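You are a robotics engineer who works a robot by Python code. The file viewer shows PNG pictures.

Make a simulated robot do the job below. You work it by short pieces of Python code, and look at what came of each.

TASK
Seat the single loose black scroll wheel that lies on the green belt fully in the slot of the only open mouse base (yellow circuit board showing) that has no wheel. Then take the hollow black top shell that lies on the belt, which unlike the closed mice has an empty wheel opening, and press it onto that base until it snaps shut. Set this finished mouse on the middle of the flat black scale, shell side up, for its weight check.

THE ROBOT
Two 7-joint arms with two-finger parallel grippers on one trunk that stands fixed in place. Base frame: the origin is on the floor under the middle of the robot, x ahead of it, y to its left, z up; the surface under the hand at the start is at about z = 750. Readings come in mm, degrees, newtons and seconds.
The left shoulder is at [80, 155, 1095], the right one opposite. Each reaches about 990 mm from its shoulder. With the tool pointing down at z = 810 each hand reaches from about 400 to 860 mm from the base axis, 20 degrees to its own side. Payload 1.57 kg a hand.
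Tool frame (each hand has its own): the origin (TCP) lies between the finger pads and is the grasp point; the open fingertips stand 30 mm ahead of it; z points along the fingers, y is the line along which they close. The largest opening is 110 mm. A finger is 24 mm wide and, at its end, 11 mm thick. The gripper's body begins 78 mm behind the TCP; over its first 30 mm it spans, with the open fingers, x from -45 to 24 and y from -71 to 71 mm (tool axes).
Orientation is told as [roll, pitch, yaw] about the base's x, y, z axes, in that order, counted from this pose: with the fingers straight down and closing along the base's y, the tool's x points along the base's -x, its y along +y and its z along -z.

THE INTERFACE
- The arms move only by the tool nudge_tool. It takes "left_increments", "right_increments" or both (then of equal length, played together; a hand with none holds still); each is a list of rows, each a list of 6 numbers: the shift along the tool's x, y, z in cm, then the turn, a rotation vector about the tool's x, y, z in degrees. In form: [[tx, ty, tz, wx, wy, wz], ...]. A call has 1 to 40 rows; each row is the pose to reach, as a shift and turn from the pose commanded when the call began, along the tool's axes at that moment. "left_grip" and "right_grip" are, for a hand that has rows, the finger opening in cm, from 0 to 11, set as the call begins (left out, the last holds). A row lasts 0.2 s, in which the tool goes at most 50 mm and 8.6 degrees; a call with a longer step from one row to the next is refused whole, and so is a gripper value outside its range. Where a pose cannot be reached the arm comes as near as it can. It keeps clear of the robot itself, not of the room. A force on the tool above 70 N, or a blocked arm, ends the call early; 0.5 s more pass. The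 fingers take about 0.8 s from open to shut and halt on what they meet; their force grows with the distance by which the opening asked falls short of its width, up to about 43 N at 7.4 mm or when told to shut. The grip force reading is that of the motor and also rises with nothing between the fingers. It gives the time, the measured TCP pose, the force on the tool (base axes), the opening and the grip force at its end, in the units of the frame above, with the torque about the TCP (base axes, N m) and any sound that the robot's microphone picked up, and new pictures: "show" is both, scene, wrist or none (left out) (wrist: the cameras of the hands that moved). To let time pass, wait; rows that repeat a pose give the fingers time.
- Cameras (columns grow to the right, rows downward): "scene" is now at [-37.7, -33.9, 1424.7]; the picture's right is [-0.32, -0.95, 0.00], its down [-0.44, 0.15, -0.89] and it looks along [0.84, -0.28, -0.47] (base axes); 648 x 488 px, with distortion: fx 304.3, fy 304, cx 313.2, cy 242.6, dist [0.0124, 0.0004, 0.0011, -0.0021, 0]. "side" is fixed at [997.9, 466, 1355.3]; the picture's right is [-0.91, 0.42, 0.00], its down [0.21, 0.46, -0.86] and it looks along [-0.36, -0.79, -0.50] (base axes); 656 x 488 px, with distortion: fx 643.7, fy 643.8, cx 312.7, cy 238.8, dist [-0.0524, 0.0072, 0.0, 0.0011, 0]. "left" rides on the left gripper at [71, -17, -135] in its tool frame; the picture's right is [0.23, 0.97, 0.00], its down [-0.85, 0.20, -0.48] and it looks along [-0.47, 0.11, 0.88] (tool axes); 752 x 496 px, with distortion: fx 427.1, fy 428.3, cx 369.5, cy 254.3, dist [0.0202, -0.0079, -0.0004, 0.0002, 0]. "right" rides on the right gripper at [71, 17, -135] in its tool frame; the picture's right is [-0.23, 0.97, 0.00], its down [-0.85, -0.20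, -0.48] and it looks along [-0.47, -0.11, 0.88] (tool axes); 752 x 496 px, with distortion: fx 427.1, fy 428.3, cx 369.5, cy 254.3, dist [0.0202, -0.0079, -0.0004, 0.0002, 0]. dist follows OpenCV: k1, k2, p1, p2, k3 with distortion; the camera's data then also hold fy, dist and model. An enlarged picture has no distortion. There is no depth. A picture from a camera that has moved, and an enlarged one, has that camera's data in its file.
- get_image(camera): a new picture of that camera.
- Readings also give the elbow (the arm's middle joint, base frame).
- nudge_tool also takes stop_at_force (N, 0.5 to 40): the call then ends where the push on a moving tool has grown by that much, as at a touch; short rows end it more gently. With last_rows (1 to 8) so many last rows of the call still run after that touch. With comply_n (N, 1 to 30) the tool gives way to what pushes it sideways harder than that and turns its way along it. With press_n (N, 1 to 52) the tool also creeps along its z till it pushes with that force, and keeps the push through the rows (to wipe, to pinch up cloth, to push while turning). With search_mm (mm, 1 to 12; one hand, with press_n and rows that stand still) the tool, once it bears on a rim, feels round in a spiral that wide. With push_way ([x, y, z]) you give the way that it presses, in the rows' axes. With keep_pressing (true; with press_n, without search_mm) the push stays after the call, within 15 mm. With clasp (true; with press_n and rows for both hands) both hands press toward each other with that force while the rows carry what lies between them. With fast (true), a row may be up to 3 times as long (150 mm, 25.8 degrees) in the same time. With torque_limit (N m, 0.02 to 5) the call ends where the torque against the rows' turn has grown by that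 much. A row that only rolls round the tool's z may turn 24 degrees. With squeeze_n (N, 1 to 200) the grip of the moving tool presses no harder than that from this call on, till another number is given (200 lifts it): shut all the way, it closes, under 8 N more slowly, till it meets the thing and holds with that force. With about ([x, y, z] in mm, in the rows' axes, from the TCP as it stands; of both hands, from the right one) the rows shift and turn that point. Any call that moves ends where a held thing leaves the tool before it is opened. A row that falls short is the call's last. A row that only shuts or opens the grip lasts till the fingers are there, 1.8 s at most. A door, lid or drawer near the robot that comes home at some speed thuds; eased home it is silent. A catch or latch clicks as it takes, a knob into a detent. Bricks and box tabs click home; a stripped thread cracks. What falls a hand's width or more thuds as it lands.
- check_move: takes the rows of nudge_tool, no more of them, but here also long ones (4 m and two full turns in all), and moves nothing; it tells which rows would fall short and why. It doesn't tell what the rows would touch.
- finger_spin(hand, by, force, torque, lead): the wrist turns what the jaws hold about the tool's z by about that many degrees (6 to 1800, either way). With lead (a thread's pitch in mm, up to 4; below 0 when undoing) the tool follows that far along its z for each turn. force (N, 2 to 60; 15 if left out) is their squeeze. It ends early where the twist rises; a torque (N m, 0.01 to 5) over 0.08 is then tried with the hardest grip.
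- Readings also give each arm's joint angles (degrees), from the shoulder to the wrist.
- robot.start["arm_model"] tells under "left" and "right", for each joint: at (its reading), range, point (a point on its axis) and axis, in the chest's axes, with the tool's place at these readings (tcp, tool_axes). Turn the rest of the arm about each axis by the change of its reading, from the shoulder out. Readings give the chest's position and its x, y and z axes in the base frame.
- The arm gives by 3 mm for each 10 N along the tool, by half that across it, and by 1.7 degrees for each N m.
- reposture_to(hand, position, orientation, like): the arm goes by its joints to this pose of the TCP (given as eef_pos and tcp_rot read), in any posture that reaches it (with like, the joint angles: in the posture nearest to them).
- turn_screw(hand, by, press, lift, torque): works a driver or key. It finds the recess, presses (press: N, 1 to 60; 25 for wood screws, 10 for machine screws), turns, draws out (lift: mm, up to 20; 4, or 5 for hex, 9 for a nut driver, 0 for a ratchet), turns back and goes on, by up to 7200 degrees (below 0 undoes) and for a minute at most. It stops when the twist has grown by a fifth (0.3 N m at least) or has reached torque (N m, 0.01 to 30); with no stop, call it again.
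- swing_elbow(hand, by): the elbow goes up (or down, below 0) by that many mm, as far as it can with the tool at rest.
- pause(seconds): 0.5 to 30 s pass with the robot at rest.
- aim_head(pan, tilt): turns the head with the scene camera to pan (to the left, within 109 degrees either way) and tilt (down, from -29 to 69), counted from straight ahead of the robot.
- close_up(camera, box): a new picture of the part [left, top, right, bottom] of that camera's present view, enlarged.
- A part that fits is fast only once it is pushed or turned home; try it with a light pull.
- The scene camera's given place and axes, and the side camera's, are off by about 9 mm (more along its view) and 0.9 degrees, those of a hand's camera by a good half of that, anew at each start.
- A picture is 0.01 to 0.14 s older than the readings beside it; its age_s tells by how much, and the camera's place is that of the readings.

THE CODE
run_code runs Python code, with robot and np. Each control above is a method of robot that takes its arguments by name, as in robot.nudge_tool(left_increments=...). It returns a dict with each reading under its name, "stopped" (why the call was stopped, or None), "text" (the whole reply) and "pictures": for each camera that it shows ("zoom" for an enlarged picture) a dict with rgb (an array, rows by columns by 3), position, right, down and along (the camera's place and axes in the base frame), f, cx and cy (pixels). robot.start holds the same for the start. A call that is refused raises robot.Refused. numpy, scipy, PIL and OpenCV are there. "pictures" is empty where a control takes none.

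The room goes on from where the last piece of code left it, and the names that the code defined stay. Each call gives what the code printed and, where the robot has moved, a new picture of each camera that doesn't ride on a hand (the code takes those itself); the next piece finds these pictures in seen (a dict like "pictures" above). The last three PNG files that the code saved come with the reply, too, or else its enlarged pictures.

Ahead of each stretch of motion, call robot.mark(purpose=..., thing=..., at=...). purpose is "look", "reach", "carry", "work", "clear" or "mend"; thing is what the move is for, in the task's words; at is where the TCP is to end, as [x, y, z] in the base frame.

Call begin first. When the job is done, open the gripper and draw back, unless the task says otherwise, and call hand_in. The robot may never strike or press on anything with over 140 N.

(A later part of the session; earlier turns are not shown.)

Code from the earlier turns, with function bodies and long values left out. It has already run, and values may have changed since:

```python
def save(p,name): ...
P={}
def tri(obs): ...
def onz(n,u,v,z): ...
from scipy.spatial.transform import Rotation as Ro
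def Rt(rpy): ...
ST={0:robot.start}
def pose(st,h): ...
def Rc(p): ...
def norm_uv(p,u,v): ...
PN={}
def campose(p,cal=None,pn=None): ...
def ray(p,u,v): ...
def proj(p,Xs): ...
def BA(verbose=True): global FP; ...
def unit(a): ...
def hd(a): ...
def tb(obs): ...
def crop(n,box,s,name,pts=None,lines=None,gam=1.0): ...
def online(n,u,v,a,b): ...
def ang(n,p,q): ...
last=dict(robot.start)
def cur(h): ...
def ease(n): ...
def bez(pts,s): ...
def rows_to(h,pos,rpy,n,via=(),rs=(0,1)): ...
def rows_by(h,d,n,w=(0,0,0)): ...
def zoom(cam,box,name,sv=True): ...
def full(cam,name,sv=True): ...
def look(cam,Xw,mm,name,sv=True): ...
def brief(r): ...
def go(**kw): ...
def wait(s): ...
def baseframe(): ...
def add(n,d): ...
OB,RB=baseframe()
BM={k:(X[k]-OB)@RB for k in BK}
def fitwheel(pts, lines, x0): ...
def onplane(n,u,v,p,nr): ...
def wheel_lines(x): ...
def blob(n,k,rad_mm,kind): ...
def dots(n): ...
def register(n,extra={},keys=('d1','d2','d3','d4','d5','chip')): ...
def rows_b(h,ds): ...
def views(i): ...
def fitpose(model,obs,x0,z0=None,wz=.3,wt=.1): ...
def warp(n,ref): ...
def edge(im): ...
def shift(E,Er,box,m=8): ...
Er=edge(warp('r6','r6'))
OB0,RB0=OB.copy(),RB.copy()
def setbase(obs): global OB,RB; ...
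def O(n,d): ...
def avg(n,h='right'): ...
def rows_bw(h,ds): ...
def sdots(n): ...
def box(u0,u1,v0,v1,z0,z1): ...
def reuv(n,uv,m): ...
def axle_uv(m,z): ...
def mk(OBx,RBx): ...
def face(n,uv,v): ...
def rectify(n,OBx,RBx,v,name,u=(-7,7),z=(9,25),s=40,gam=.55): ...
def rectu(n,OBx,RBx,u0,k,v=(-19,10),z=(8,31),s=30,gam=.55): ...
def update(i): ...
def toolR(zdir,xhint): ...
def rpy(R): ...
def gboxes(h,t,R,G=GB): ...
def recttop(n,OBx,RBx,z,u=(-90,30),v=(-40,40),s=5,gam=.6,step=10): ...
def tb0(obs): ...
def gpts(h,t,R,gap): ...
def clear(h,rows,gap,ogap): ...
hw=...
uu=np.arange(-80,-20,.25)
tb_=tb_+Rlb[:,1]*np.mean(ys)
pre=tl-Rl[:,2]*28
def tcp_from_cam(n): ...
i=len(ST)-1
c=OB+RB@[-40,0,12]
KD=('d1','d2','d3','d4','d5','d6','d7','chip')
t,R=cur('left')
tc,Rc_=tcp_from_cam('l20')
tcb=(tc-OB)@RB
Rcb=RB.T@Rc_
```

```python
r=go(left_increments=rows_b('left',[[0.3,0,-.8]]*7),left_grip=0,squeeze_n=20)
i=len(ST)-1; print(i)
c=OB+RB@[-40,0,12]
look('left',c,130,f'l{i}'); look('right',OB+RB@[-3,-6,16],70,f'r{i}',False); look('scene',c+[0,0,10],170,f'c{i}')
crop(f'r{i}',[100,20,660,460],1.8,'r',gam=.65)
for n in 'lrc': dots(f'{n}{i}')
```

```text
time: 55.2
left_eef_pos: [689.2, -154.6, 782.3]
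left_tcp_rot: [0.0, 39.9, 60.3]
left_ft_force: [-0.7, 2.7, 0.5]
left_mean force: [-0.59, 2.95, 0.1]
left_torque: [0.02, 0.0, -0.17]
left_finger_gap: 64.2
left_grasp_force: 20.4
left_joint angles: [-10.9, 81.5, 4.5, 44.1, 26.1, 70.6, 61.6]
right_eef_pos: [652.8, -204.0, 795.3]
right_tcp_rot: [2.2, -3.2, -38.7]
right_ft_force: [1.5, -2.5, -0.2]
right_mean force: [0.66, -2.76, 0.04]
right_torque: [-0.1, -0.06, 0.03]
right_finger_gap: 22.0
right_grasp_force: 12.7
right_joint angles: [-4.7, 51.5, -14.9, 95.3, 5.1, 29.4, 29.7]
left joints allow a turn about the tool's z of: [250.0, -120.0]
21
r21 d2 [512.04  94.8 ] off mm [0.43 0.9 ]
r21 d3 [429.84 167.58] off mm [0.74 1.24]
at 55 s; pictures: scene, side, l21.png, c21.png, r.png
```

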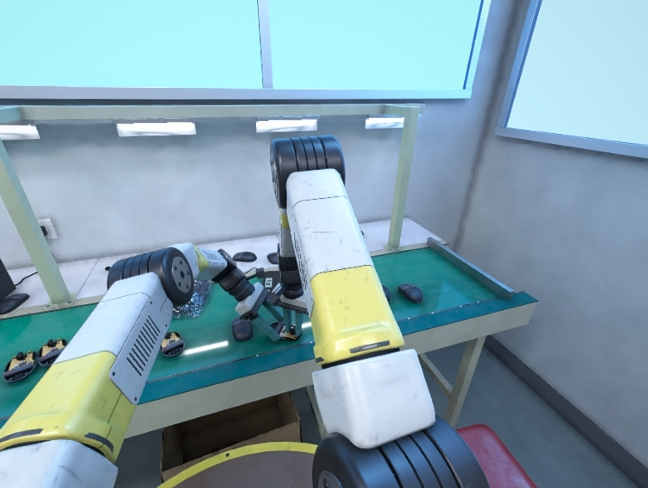

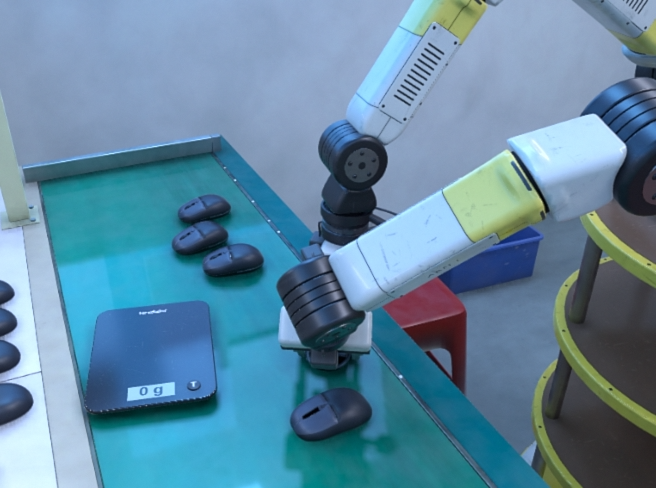

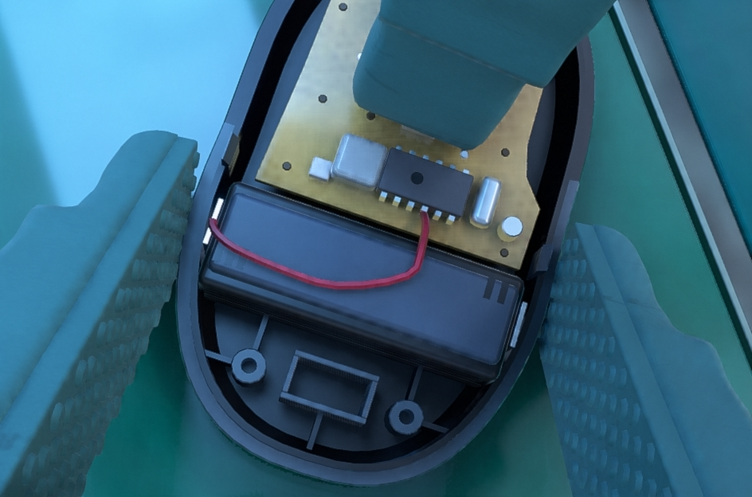

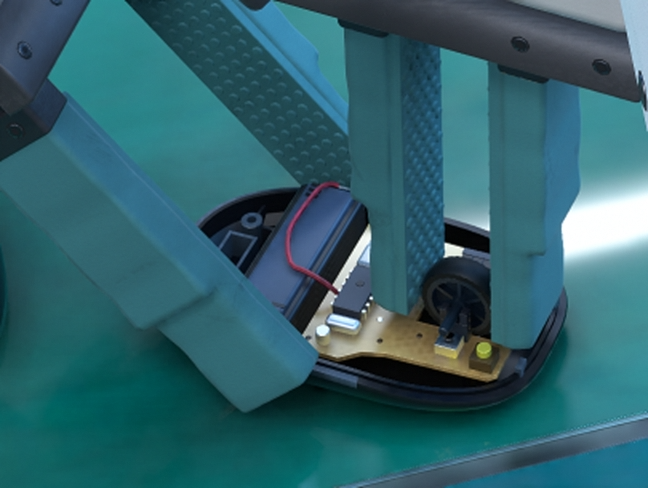

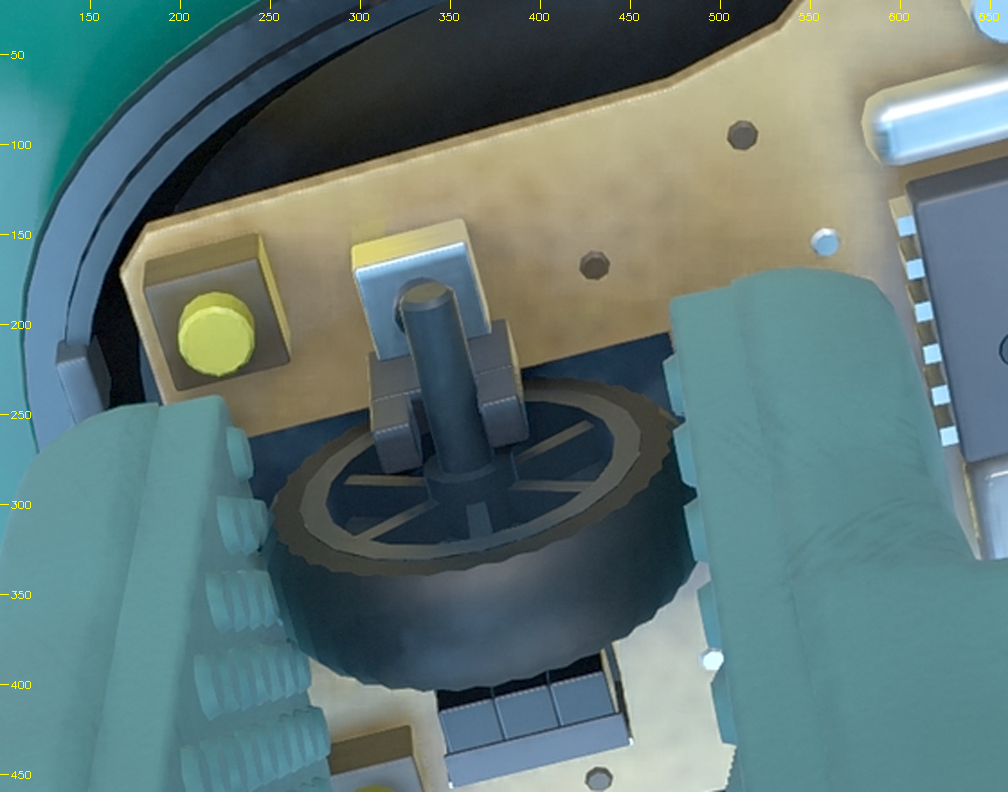

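```python
look('scene',OB+RB@[-15,-4,14],110,'c21b',False); look('right',OB+RB@[-30,0,12],130,'r21b',False)
# the scene camera did not move since state 20, so it carries the base's shift
register('c20',dict(B=(475,352.5),postE=(253,217.5),bF=(441,338)),keys=('d2','d3'))
PN[('scene',21)]=PN[('scene',20)]; PN[('right',21)]=PN[('right',20)]
crop('c21b',[0,60,648,420],1.6,'a',gam=.6); crop('r21b',[0,0,752,496],1.4,'b',gam=.7)
# axle end in the right camera's own frame, from earlier three-camera states
Ec=[]
for n,OBx,hx,e in [('r13',[0.76,4.88],-133.39,[-0.8,-15.19,18.42]),('r16',[-0.09,5.25],-133.16,[0.21,-15.74,18.54]),('r17',[-0.02,8.35],-130.77,[-0.75,-15.25,18.35]),('r18',[-1.49,10.53],-129.37,[-0.13,-15.11,18.02])]:
    o,Rk=campose(P[n]); Ec.append((OB0+RB0@np.r_[OBx,0]+Ro.from_euler('z',hx,degrees=True).apply(e)-o)@Rk)
print(np.array(Ec))
```

```text
c20 5 [ 0.54  0.24 -0.18 -0.01 -0.01  0.09] rms mm 0.09720303798596464
[[ -0.48 -18.8  168.95]
 [ -0.5  -18.75 168.48]
 [ -0.5  -18.79 168.79]
 [ -0.5  -18.79 169.27]]
at 55 s; pictures: a.png, b.png
```

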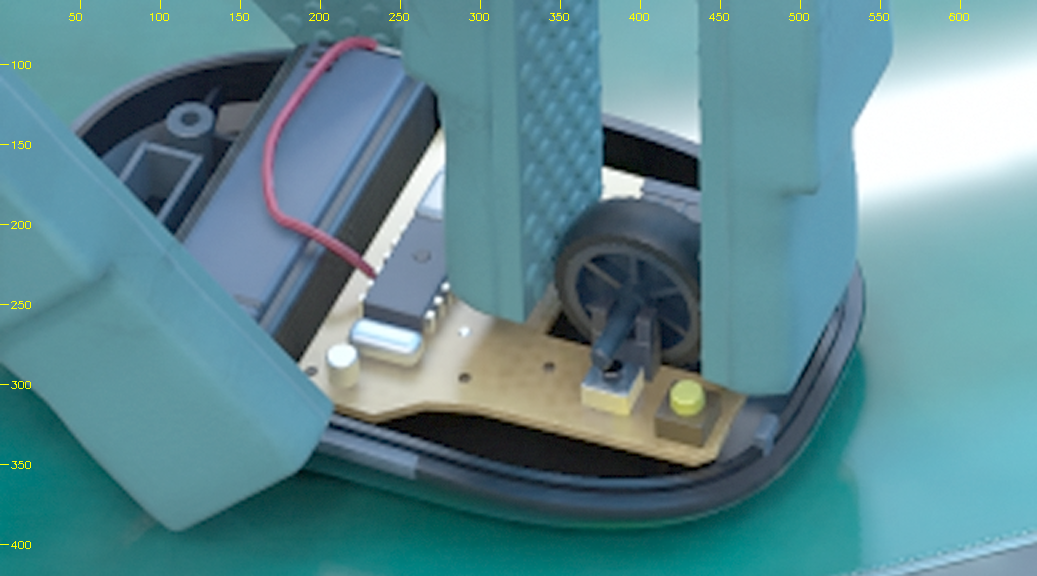

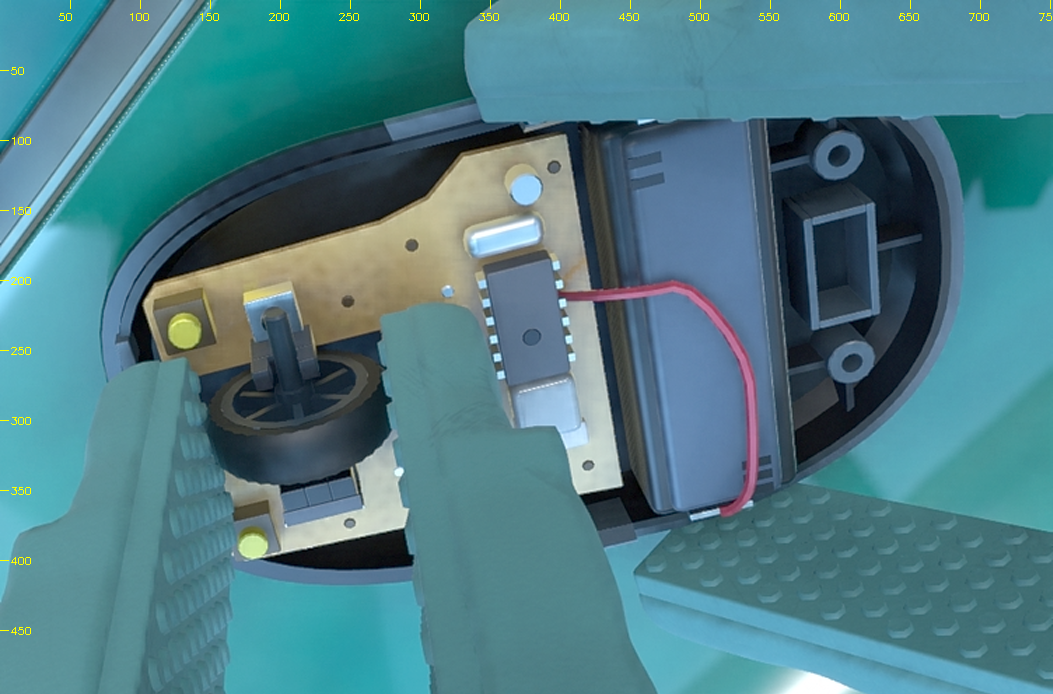

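```python
dc=dict(B=(429.5,305),d2=(290.5,296),d3=(343,289),d7=(194.5,291.5),chip=(263.5,219.5),postE=(118.5,135))
dr=dict(B=(131.5,237),A=(181,388),d2=(294,174.5),d3=(248.5,215),d1=(249.5,373.5),d6=(420,332),d7=(395.5,119),chip=(380,240.5),postF=(599,110),postE=(608,258))
x,e=fitpose(BM,O('r21b',dr),np.r_[OB,0,0,hd(RB[:,0])],z0=OB0[2],wz=1,wt=2); print('free fit',(x[:3]-OB)@RB,x[3:],e)
x,e=fitpose(BM,O('c21b',dc)+O('r21b',dr),np.r_[OB,0,0,hd(RB[:,0])],z0=OB0[2],wz=1,wt=2); print('free fit2',(x[:3]-OB)@RB,x[3:],e)
setbase(O('c21b',dc)+O('r21b',dr))
register('r21b',dr); register('c21b',dc)
o,Rk=campose(P['r21']); print('end by cam',(o+Rk@np.mean(Ec,0)-OB)@RB)
e,_=tb([('r21',336.5,182),('c21b',377,283)]); print(e,_)
axle_uv('r21',e[2])
E=edge(warp('r21','r6'))
print({k:shift(E,Er,b) for k,b in dict(end=[297,183,327,206],ring=[250,305,420,355],spokeL=[262,290,312,335],fingR=[452,200,500,260],fingL=[165,300,212,440]).items()})
print(tb0([('r17',324.5,209.5),('l17',372,180.5)]))
crop('c21b',[330,200,470,340],6,'a',gam=.55)
print(np.array(last['right_mean force'])@RB)
```

```text
free fit [-1.29  1.51 -1.5 ] [   0.12   -0.03 -126.87] 0.5664768801959864
free fit2 [-1.26  1.73 -1.85] [  -0.25    0.51 -126.61] 2.730425706755453
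base [-2.59 11.28 -0.03] [  -0.01   -0.01 -126.79] 3.1900808316107723
r21b 11 [-0.27 -0.72 -0.4   0.03  0.   -0.  ] rms mm 0.16991589919966452
c21b 6 [-1.09  0.23 -0.1  -0.01 -0.06  0.03] rms mm 0.052268144919489654
end by cam [ -0.67 -15.78  17.43]
[ -0.41 -16.02  18.18] [0.34, 0.34]
r21 end [ -0.8  -16.21  18.18] hub [-0.37 -6.51 18.18] ringc [-0.23 -5.61 18.18] yaw 2.5604835204468475 2.146234158291696 stub u 0.09459802328611527
{'end': array([-0.45,  2.25,  0.84]), 'ring': array([0.45, 2.95, 0.81]), 'spokeL': array([0.45, 0.35, 0.7 ]), 'fingR': array([-0.05,  0.15,  0.96]), 'fingL': array([-0.25,  0.05,  0.84])}
(array([ 0.73, -6.87, 18.36]), [0.02, 0.02])
[1.81 2.18 0.04]
at 55 s; pictures: a.png
```

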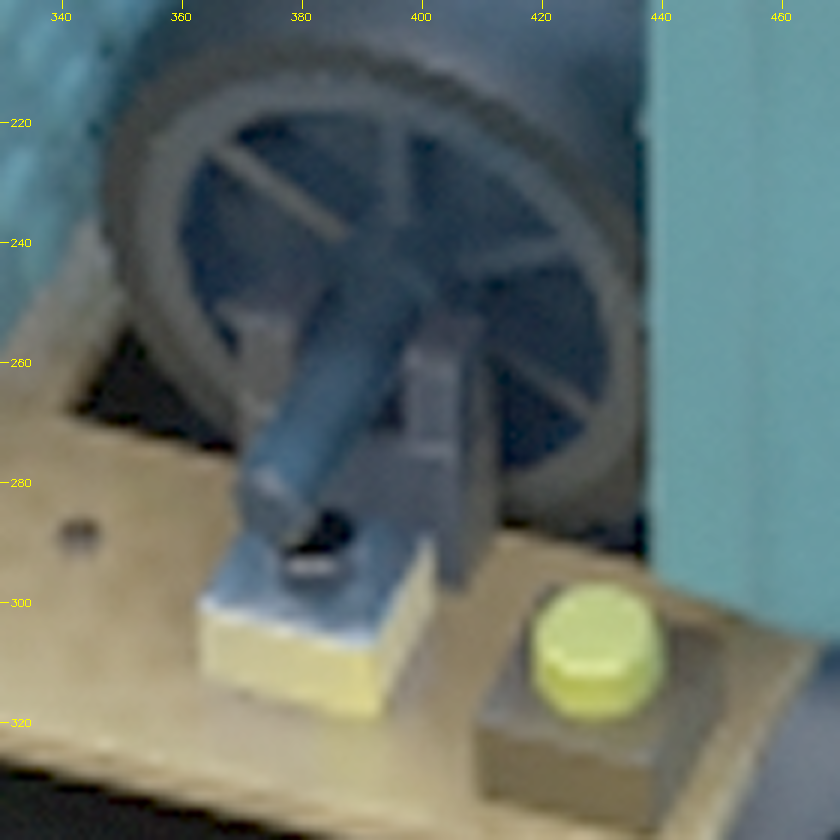

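```python
t,R=cur('right')
robot.mark(purpose='work',thing='scroll wheel: push its stub home into the encoder while the base is held',at=[float(v) for v in (t+RB@[1,4.5,0]).round(1)])
a=np.array([0.8,1.5,0,0,0,2.4])
r=go(right_increments=rows_bw('right',[a*.2,a*.5,a*.8,a,a,a,a]),about=[9.5,0,27.7])
i=len(ST)-1; print(i,np.array(last['right_mean force'])@RB)
def views2(i):
    look('scene',OB+RB@[-15,-4,14],110,f'c{i}',False); look('right',OB+RB@[-3,-6,16],70,f'r{i}',False); look('right',OB+RB@[-30,0,12],130,f'r{i}b',False)
    for n in [f'r{i}',f'c{i}']: dots(n)
    crop(f'c{i}',[240,170,500,360],4,'a',gam=.55); crop(f'r{i}',[100,20,660,460],1.8,'r',gam=.65)
views2(i)
```

```text
time: 56.7
left_eef_pos: [689.4, -155.0, 782.3]
left_tcp_rot: [0.0, 39.9, 60.4]
left_ft_force: [0.0, 3.1, -0.6]
left_mean force: [0.5, 2.83, -0.09]
left_torque: [0.01, 0.02, -0.07]
left_finger_gap: 64.2
left_grasp_force: 21.0
left_joint angles: [-10.9, 81.4, 4.6, 44.3, 26.2, 70.4, 61.6]
right_eef_pos: [653.1, -203.9, 795.4]
right_tcp_rot: [2.1, -3.2, -36.2]
right_ft_force: [0.2, -3.0, 0.7]
right_mean force: [-0.43, -2.62, -0.07]
right_torque: [-0.09, 0.04, 0.02]
right_finger_gap: 22.0
right_grasp_force: 12.5
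right_joint angles: [-4.2, 51.5, -14.3, 95.2, 4.2, 29.5, 27.8]
right joints allow a turn about the tool's z of: [180.0, -250.0]
22 [ 2.36  1.22 -0.07]
at 57 s; pictures: scene, side, a.png, r.png
```

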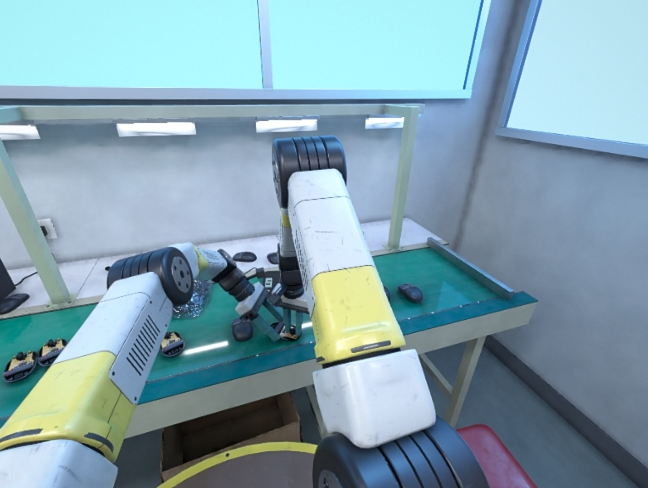

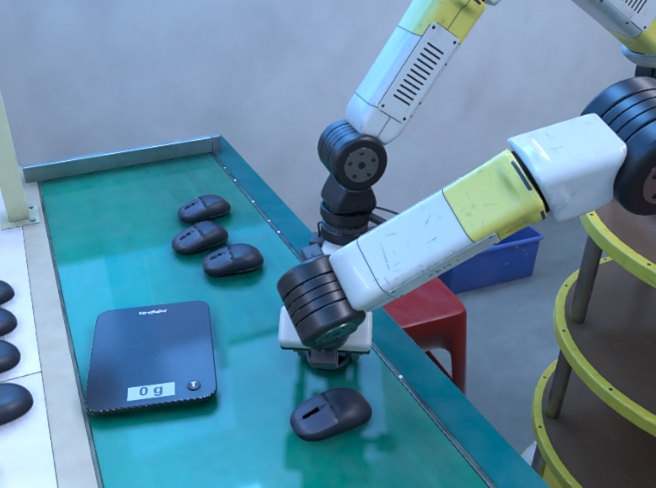

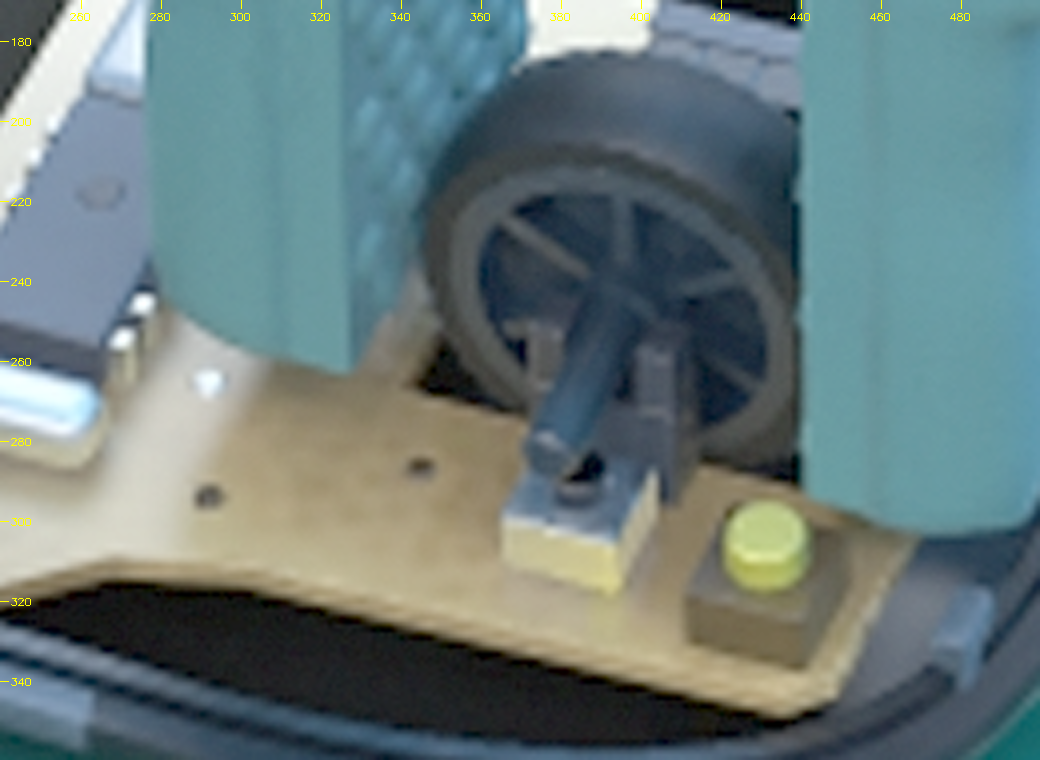

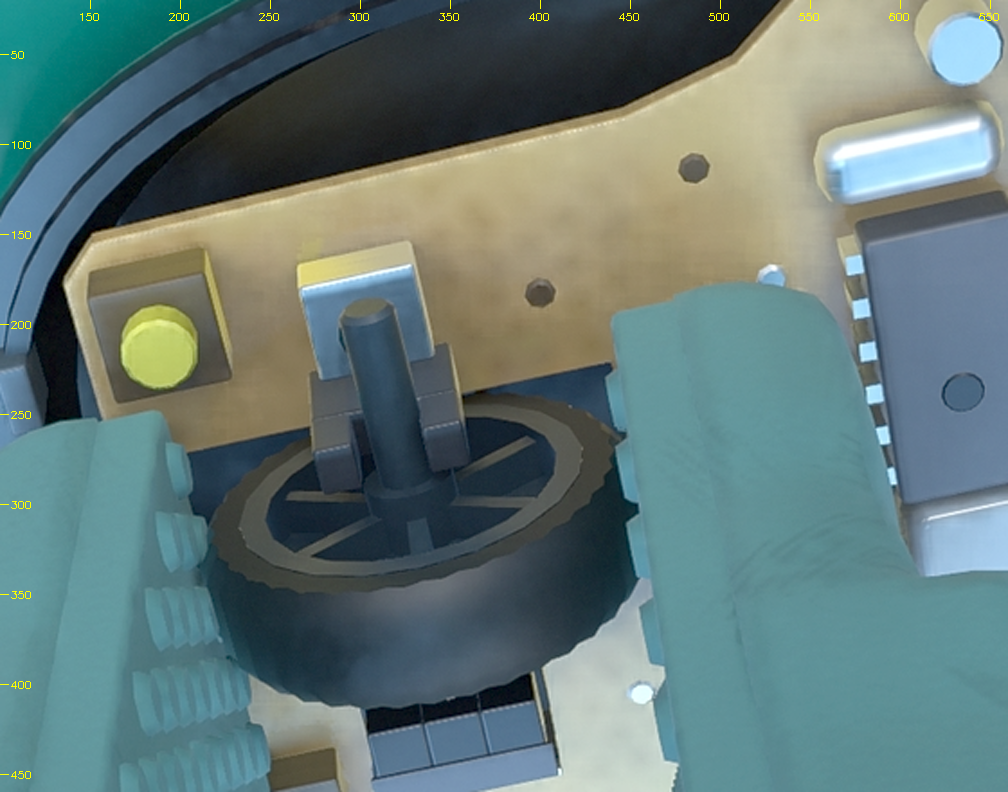

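```python
def rel(i,dr,dc,er,ec):
    PN[('scene',i)]=PN[('scene',21)]; PN[('right',i)]=np.zeros(6)
    x,e=fitpose(BM,O(f'r{i}',dr),np.r_[OB,0,0,hd(RB[:,0])],z0=OB0[2],wz=1,wt=.1)
    global OB_,RB_
    Rn=Ro.from_euler('z',x[5],degrees=True).as_matrix()
    On=np.mean([onz(f'c{i}',*uv,OB0[2]+BM[k][2])-Rn@BM[k] for k,uv in dc.items()],0)
    print('base moved',(On-OB)@RB,x[5]-hd(RB[:,0])); OB[:]=On; RB[:]=Rn
    register(f'r{i}',dr,keys=()); register(f'c{i}',dc,keys=())
    e,_=tb([(f'r{i}',*er),(f'c{i}',*ec)]); print('end',e,_)
    o,Rk=campose(P[f'r{i}']); print('end by cam',(o+Rk@np.mean(Ec,0)-OB)@RB)
    axle_uv(f'r{i}',e[2])
rel(22,dict(B=(188,215.5),d2=(485.5,113),d3=(400,182),chip=(635,237.5),v1=(456.5,404.5),pF=(288,280.5),pR=(348,267.5)),dict(B=(431.5,303.5),d2=(292,293.5),d3=(345,286.3),chip=(265,217.5),bF=(385.5,287)),(304.5,191.5),(376.8,282.5))
```

```text
base moved [0.1  0.67 0.03] 0.0985857882554626
r22 7 [ 2.1  -1.92  0.13  0.02  0.02  0.  ] rms mm 0.02672923728456619
c22 5 [-1.24  0.27  0.05 -0.01 -0.04  0.05] rms mm 0.06300748446869203
end [ -0.4  -16.57  18.43] [0.11, 0.11]
end by cam [ -0.44 -16.22  17.54]
r22 end [ -0.57 -16.72  18.43] hub [-0.53 -7.02 18.43] ringc [-0.44 -6.12 18.43] yaw 0.20293449859049764 -0.3073494653631885 stub u -0.5442793035382947
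at 57 s; pictures: none, as the robot has not moved
```

```python
a=np.array([1.1,2.2,0,0,0,0])
r=go(right_increments=rows_bw('right',[a*.2,a*.5,a*.8,a,a,a,a]))
i=len(ST)-1; print(i,np.array(last['right_mean force'])@RB,np.array(last['left_mean force'])@RB)
views2(i)
```

```text
time: 58.2
left_eef_pos: [688.2, -155.3, 781.6]
left_tcp_rot: [-0.2, 39.9, 60.5]
left_ft_force: [1.8, 0.0, -0.1]
left_mean force: [0.88, 0.59, -0.2]
left_torque: [0.02, -0.04, 0.03]
left_finger_gap: 64.2
left_grasp_force: 20.7
left_joint angles: [-10.9, 81.2, 4.6, 44.6, 26.3, 70.1, 61.6]
right_eef_pos: [653.9, -205.8, 795.6]
right_tcp_rot: [2.1, -3.1, -36.2]
right_ft_force: [-1.1, -0.8, 0.2]
right_mean force: [-0.49, -0.68, 0.05]
right_torque: [0.01, 0.02, -0.03]
right_finger_gap: 22.0
right_grasp_force: 12.5
right_joint angles: [-3.9, 51.5, -14.1, 94.9, 4.3, 29.7, 27.6]
right joints allow a turn about the tool's z of: [180.0, -250.0]
23 [0.84 0.01 0.05] [-1.    0.35 -0.2 ]
at 58 s; pictures: scene, side, a.png, r.png
```

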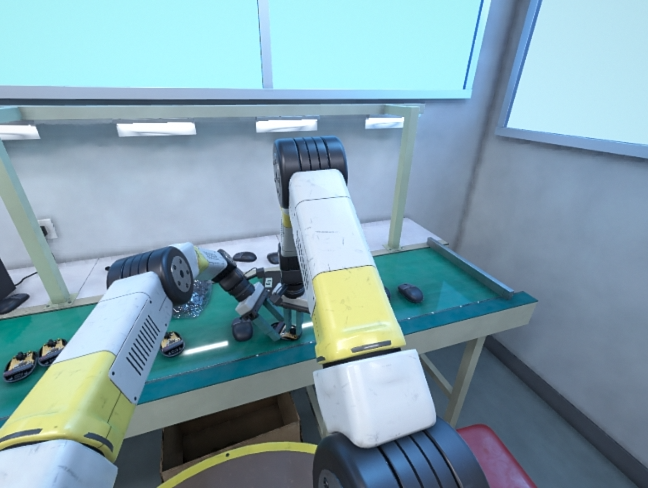

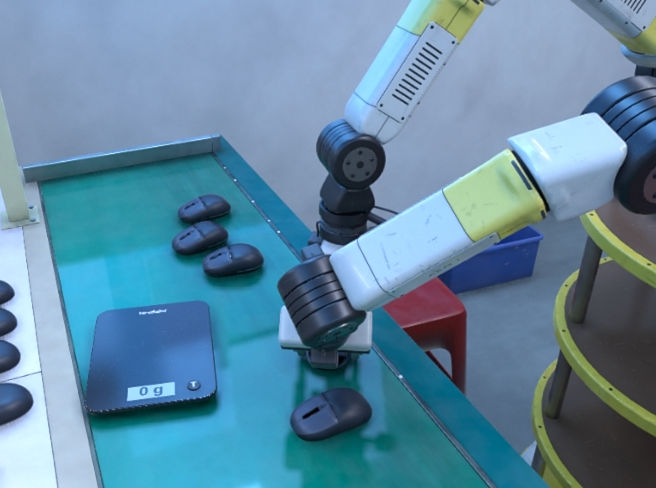

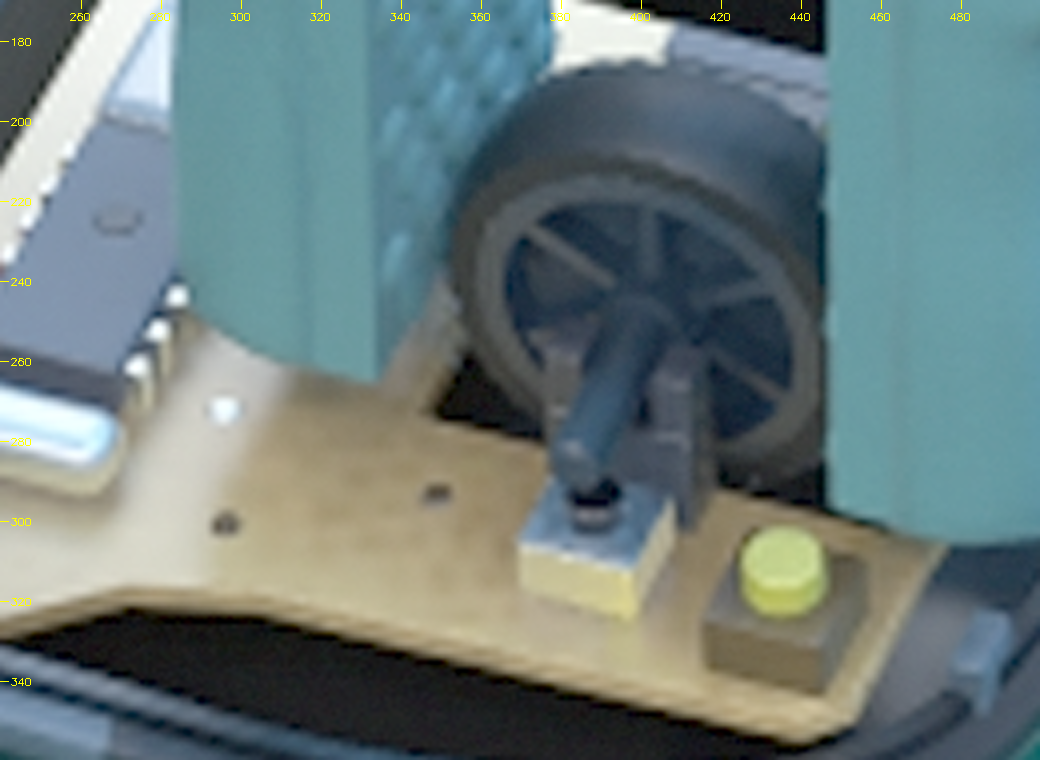

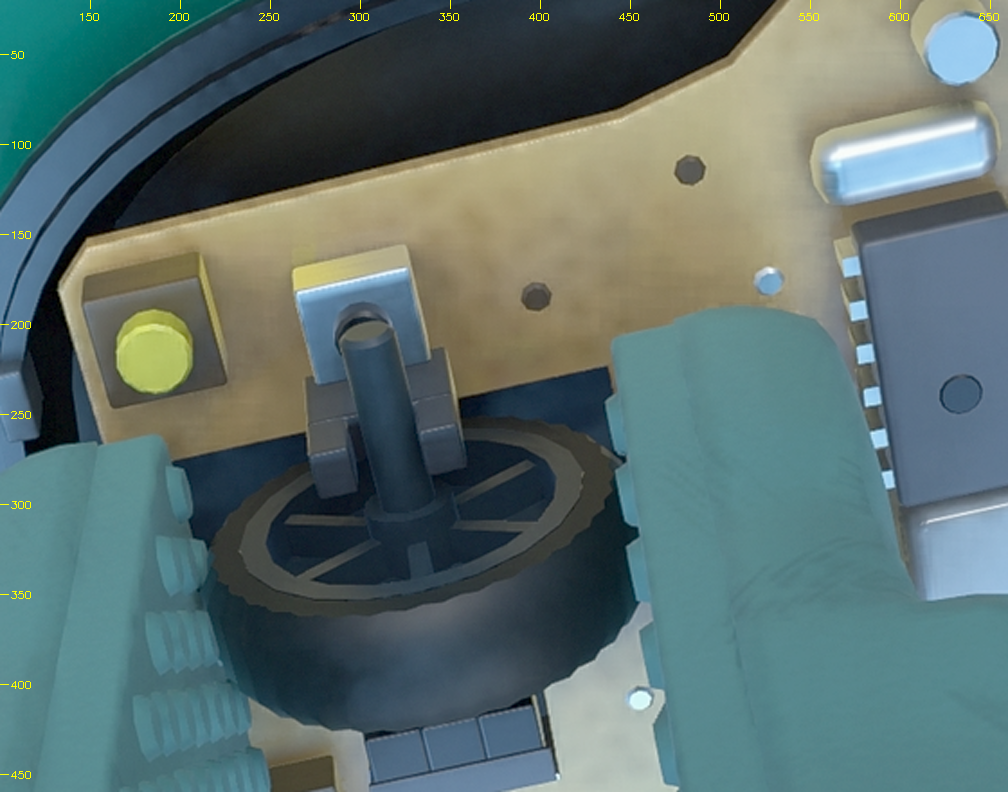

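```python
rel(23,dict(B=(186,218),d2=(483,114),d3=(398,184.5),chip=(633.5,238.5),v1=(455.5,408),pF=(286,283.5),pR=(346,270)),dict(B=(435.5,310),d2=(296.3,300.5),d3=(349,293),chip=(269,224),bF=(389,293.5)),(304,204.5),(383.8,285.5))
sch=[(.35,0),(.6,.1),(.7,.5),(.7,1.1),(.7,1.8),(.7,2.5),(.7,3.2),(.7,3.9),(.7,4.4),(.7,4.6),(.7,4.6),(.7,4.6),(.7,4.6)]
r=go(right_increments=rows_b('right',[[u,v,-.15] for u,v in sch]),stop_at_force=9)
i=len(ST)-1; print(i,np.array(last['right_mean force'])@RB,np.array(last['left_mean force'])@RB)
views2(i)
```

```text
base moved [0.59 0.49 0.  ] 0.2324811170206118
r23 7 [ 1.72 -2.29  0.21  0.03  0.01  0.  ] rms mm 0.037224955123557994
c23 5 [-1.3   0.13 -0.01 -0.02 -0.06 -0.02] rms mm 0.04409124116537765
end [ -0.3  -15.42  18.32] [0.14, 0.14]
end by cam [ -0.42 -15.22  17.78]
r23 end [ -0.53 -15.57  18.32] hub [-0.46 -5.85 18.32] ringc [-0.36 -4.95 18.32] yaw 0.43190717559618047 0.016849726315356195 stub u -0.41134222696485034
time: 61.0
left_eef_pos: [690.0, -155.5, 781.0]
left_tcp_rot: [-0.3, 39.8, 61.1]
left_ft_force: [4.4, -2.5, -0.2]
left_mean force: [3.77, -2.97, 0.25]
left_torque: [0.02, -0.04, 0.24]
left_finger_gap: 64.0
left_grasp_force: 20.6
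left_joint angles: [-10.9, 81.1, 4.6, 44.8, 26.5, 69.6, 61.9]
right_eef_pos: [655.6, -208.5, 795.8]
right_tcp_rot: [2.0, -2.8, -36.1]
right_ft_force: [-5.7, 3.0, 0.8]
right_mean force: [-4.63, 2.7, 0.69]
right_torque: [0.04, 0.11, 0.04]
right_finger_gap: 22.0
right_grasp_force: 11.3
right_joint angles: [-3.4, 51.8, -13.9, 93.9, 4.3, 30.5, 27.3]
right joints allow a turn about the tool's z of: [180.0, -250.0]
24 [ 0.58 -5.33  0.69] [0.15 4.8  0.25]
r24 chip [671.03 197.13] off mm [ 1.17 -0.93]
at 61 s; pictures: scene, side, a.png, r.png
```

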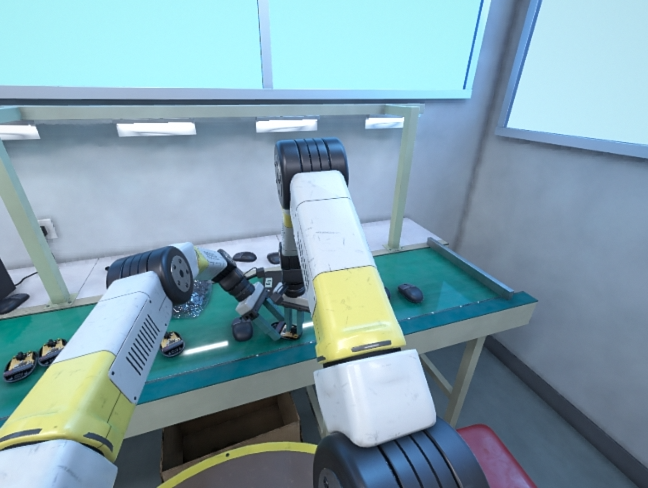

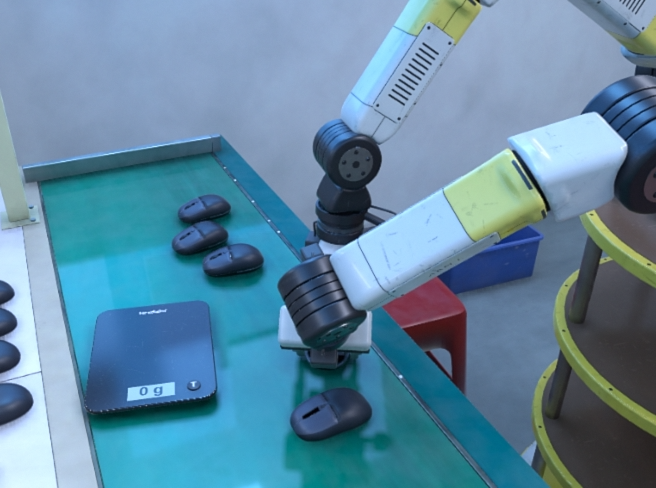

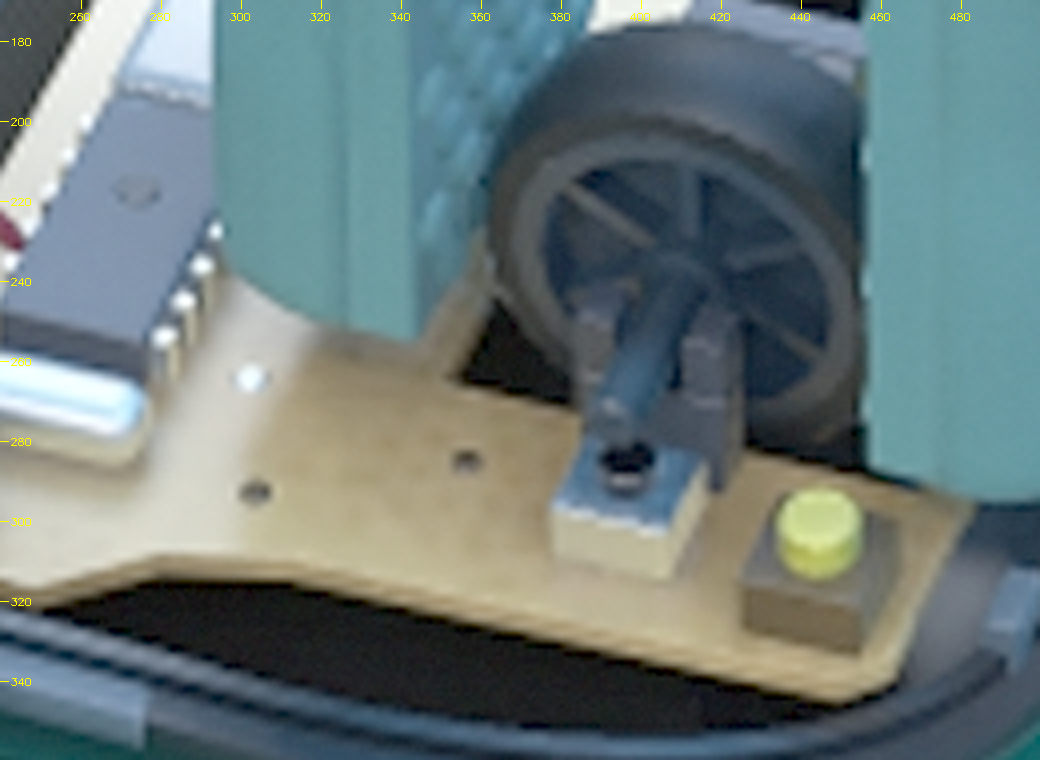

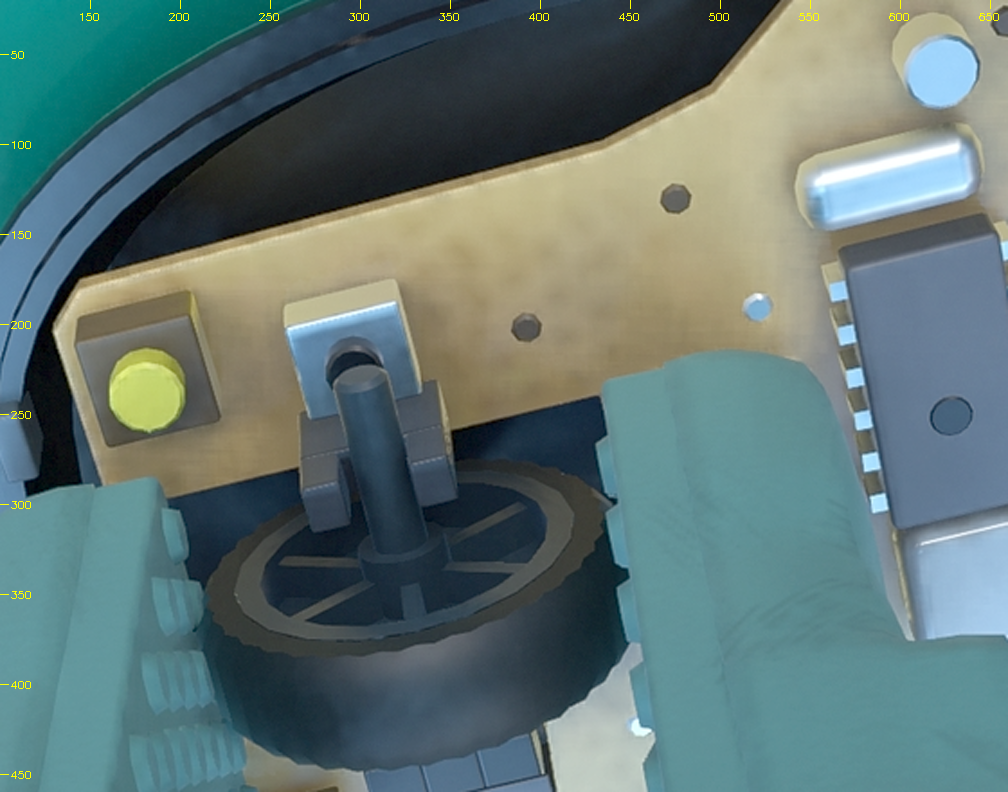

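```python
rel(24,dict(B=(181.5,239),d2=(475,110),d3=(392,201),chip=(628,250.5),v1=(455.5,423.5),pF=(282,302),pR=(341.5,287.5)) | dict(d2=(475,130)),dict(B=(444.5,300),d2=(303.8,292.7),d3=(356.3,285),chip=(274,217),bF=(396.5,284.5)),(300,229),(394,273.5))
E=edge(warp('r24','r6'))
print({k:shift(E,Er,b) for k,b in dict(end=[297,183,327,206],ring=[250,305,420,355],spokeL=[262,290,312,335],fingR=[452,200,500,260],fingL=[165,300,212,440]).items()})
```

```text
base moved [0.18 2.79 0.  ] 1.3993549089514374
r24 7 [ 2.79 -2.14  0.18  0.02  0.02  0.01] rms mm 0.03819302519320533
c24 5 [-1.57  0.13  0.08 -0.01 -0.06 -0.08] rms mm 0.058932125226383275
end [ -0.23 -14.73  18.38] [0.27, 0.27]
end by cam [ -0.44 -14.34  17.15]
r24 end [ -0.6  -14.98  18.38] hub [-0.3  -5.34 18.38] ringc [-0.18 -4.45 18.38] yaw 1.7966657800119754 1.3518427385001195 stub u 0.011198577816263044
{'end': array([-0.25,  2.35,  0.76]), 'ring': array([0.55, 2.95, 0.8 ]), 'spokeL': array([0.75, 0.55, 0.77]), 'fingR': array([-0.15,  0.35,  0.95]), 'fingL': array([ 0.05, -0.05,  0.8 ])}
at 61 s; pictures: none, as the robot has not moved
```

```python
sch=[(.1,.5,.9),(.1,1.2,1.6),(.1,2.0,2.1),(.1,2.8,2.4),(.1,3.5,2.6),(.1,3.9,2.7),(.1,3.9,2.7),(.1,3.9,2.7),(.1,3.9,2.7)]
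r=go(right_increments=rows_bw('right',[[u,v,0,0,0,y] for u,v,y in sch]),about=[-5,0,27.7],stop_at_force=9)
i=len(ST)-1; print(i,np.array(last['right_mean force'])@RB,np.array(last['left_mean force'])@RB)
views2(i)
```

```text
time: 63.0
left_eef_pos: [691.9, -155.6, 782.5]
left_tcp_rot: [-0.3, 40.0, 61.3]
left_ft_force: [6.6, -2.2, -0.4]
left_mean force: [5.8, -2.7, 0.15]
left_torque: [0.04, -0.01, 0.41]
left_finger_gap: 63.7
left_grasp_force: 19.2
left_joint angles: [-10.9, 81.2, 4.6, 44.7, 26.5, 69.6, 62.0]
right_eef_pos: [658.4, -209.3, 795.6]
right_tcp_rot: [2.1, -2.4, -33.3]
right_ft_force: [-8.0, 3.5, 6.0]
right_mean force: [-8.52, 4.02, 4.42]
right_torque: [0.07, 0.16, -0.04]
right_finger_gap: 22.0
right_grasp_force: 12.6
right_joint angles: [-2.4, 52.0, -13.0, 93.1, 3.4, 31.4, 24.9]
right joints allow a turn about the tool's z of: [190.0, -240.0]
25 [ 1.6  -9.28  4.42] [-1.12  6.3   0.15]
at 63 s; pictures: scene, side, a.png, r.png
```

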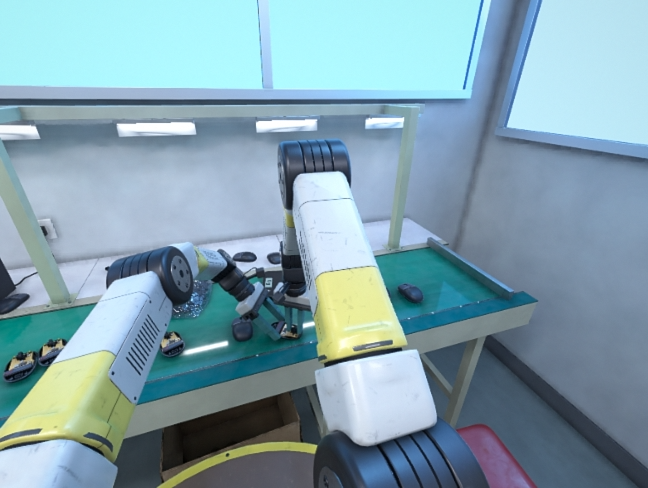

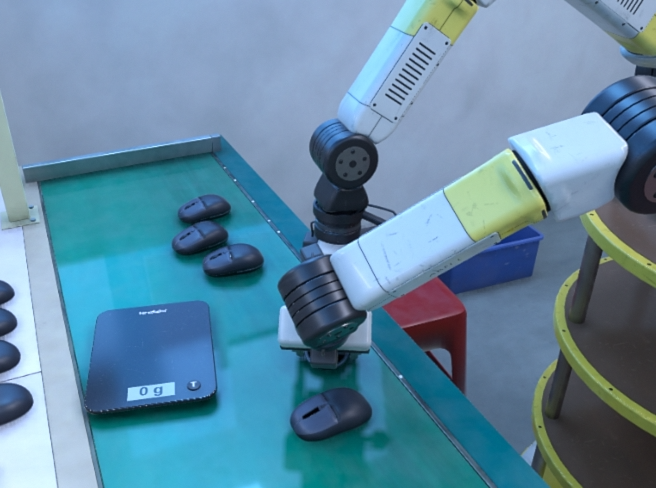

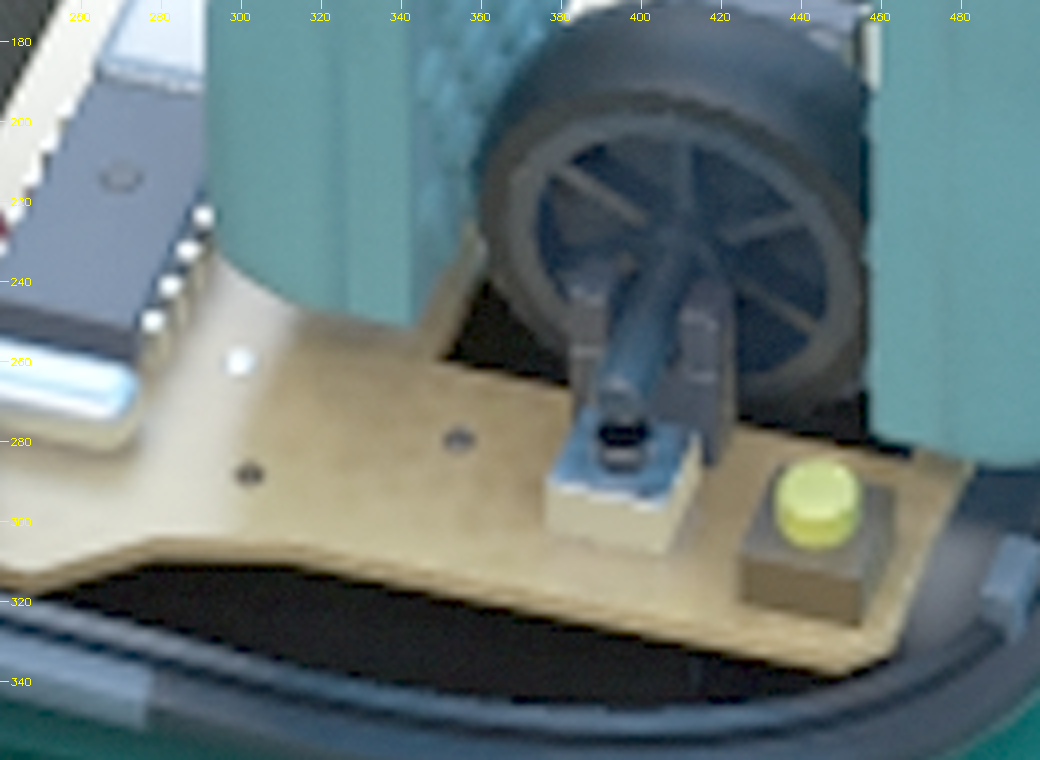

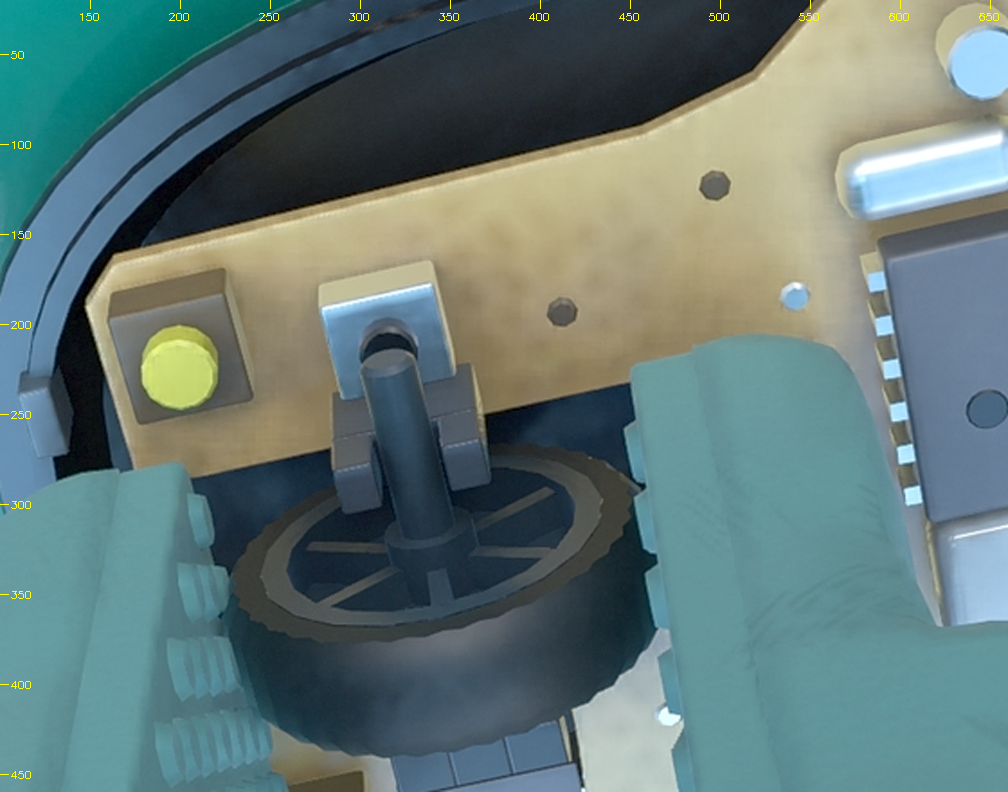

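```python
rel(25,dict(B=(200,226.5),d2=(497,122.5),d3=(412.5,193),chip=(648,247),v1=(471.5,416.5),pF=(300,291),pR=(360,277.5)),dict(B=(444.3,292.5),d2=(302,288),d3=(354.3,279.3),chip=(270,213.5),bF=(395.5,278)),(316,220),(395,267.5))
E=edge(warp('r25','r6'))
print({k:shift(E,Er,b) for k,b in dict(end=[297,183,327,206],ring=[250,305,420,355],spokeL=[262,290,312,335],fingR=[452,200,500,260],fingL=[165,300,212,440]).items()})
look('right',OB+RB@[0,8,18],50,'r25c',False); crop('r25c',[0,0,752,496],1.4,'r',gam=.6)
look('left',OB+RB@[-10,5,15],80,'l25',False); crop('l25',[0,0,752,496],1.4,'l',gam=.6)
crop('r25b',[0,0,752,496],1.4,'b',gam=.7)
```

```text
base moved [0.12 2.02 0.  ] 1.5988395247356664
r25 7 [ 0.92 -1.78  0.24  0.01 -0.   -0.02] rms mm 0.03422540260083867
c25 5 [-1.61  0.19  0.11 -0.01 -0.05 -0.07] rms mm 0.06415574709386739
end [  0.16 -14.63  18.3 ] [0.25, 0.25]
end by cam [  0.03 -14.4   17.49]
r25 end [ -0.1  -14.85  18.3 ] hub [ 0.01 -5.21 18.3 ] ringc [ 0.11 -4.31 18.3 ] yaw 0.6580714671377402 0.22890552701505323 stub u 0.09940039908066713
{'end': array([-0.35,  2.25,  0.79]), 'ring': array([0.45, 2.75, 0.81]), 'spokeL': array([0.65, 0.55, 0.76]), 'fingR': array([-0.15,  0.25,  0.95]), 'fingL': array([-0.05,  0.05,  0.79])}
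at 63 s; pictures: r.png, l.png, b.png
```

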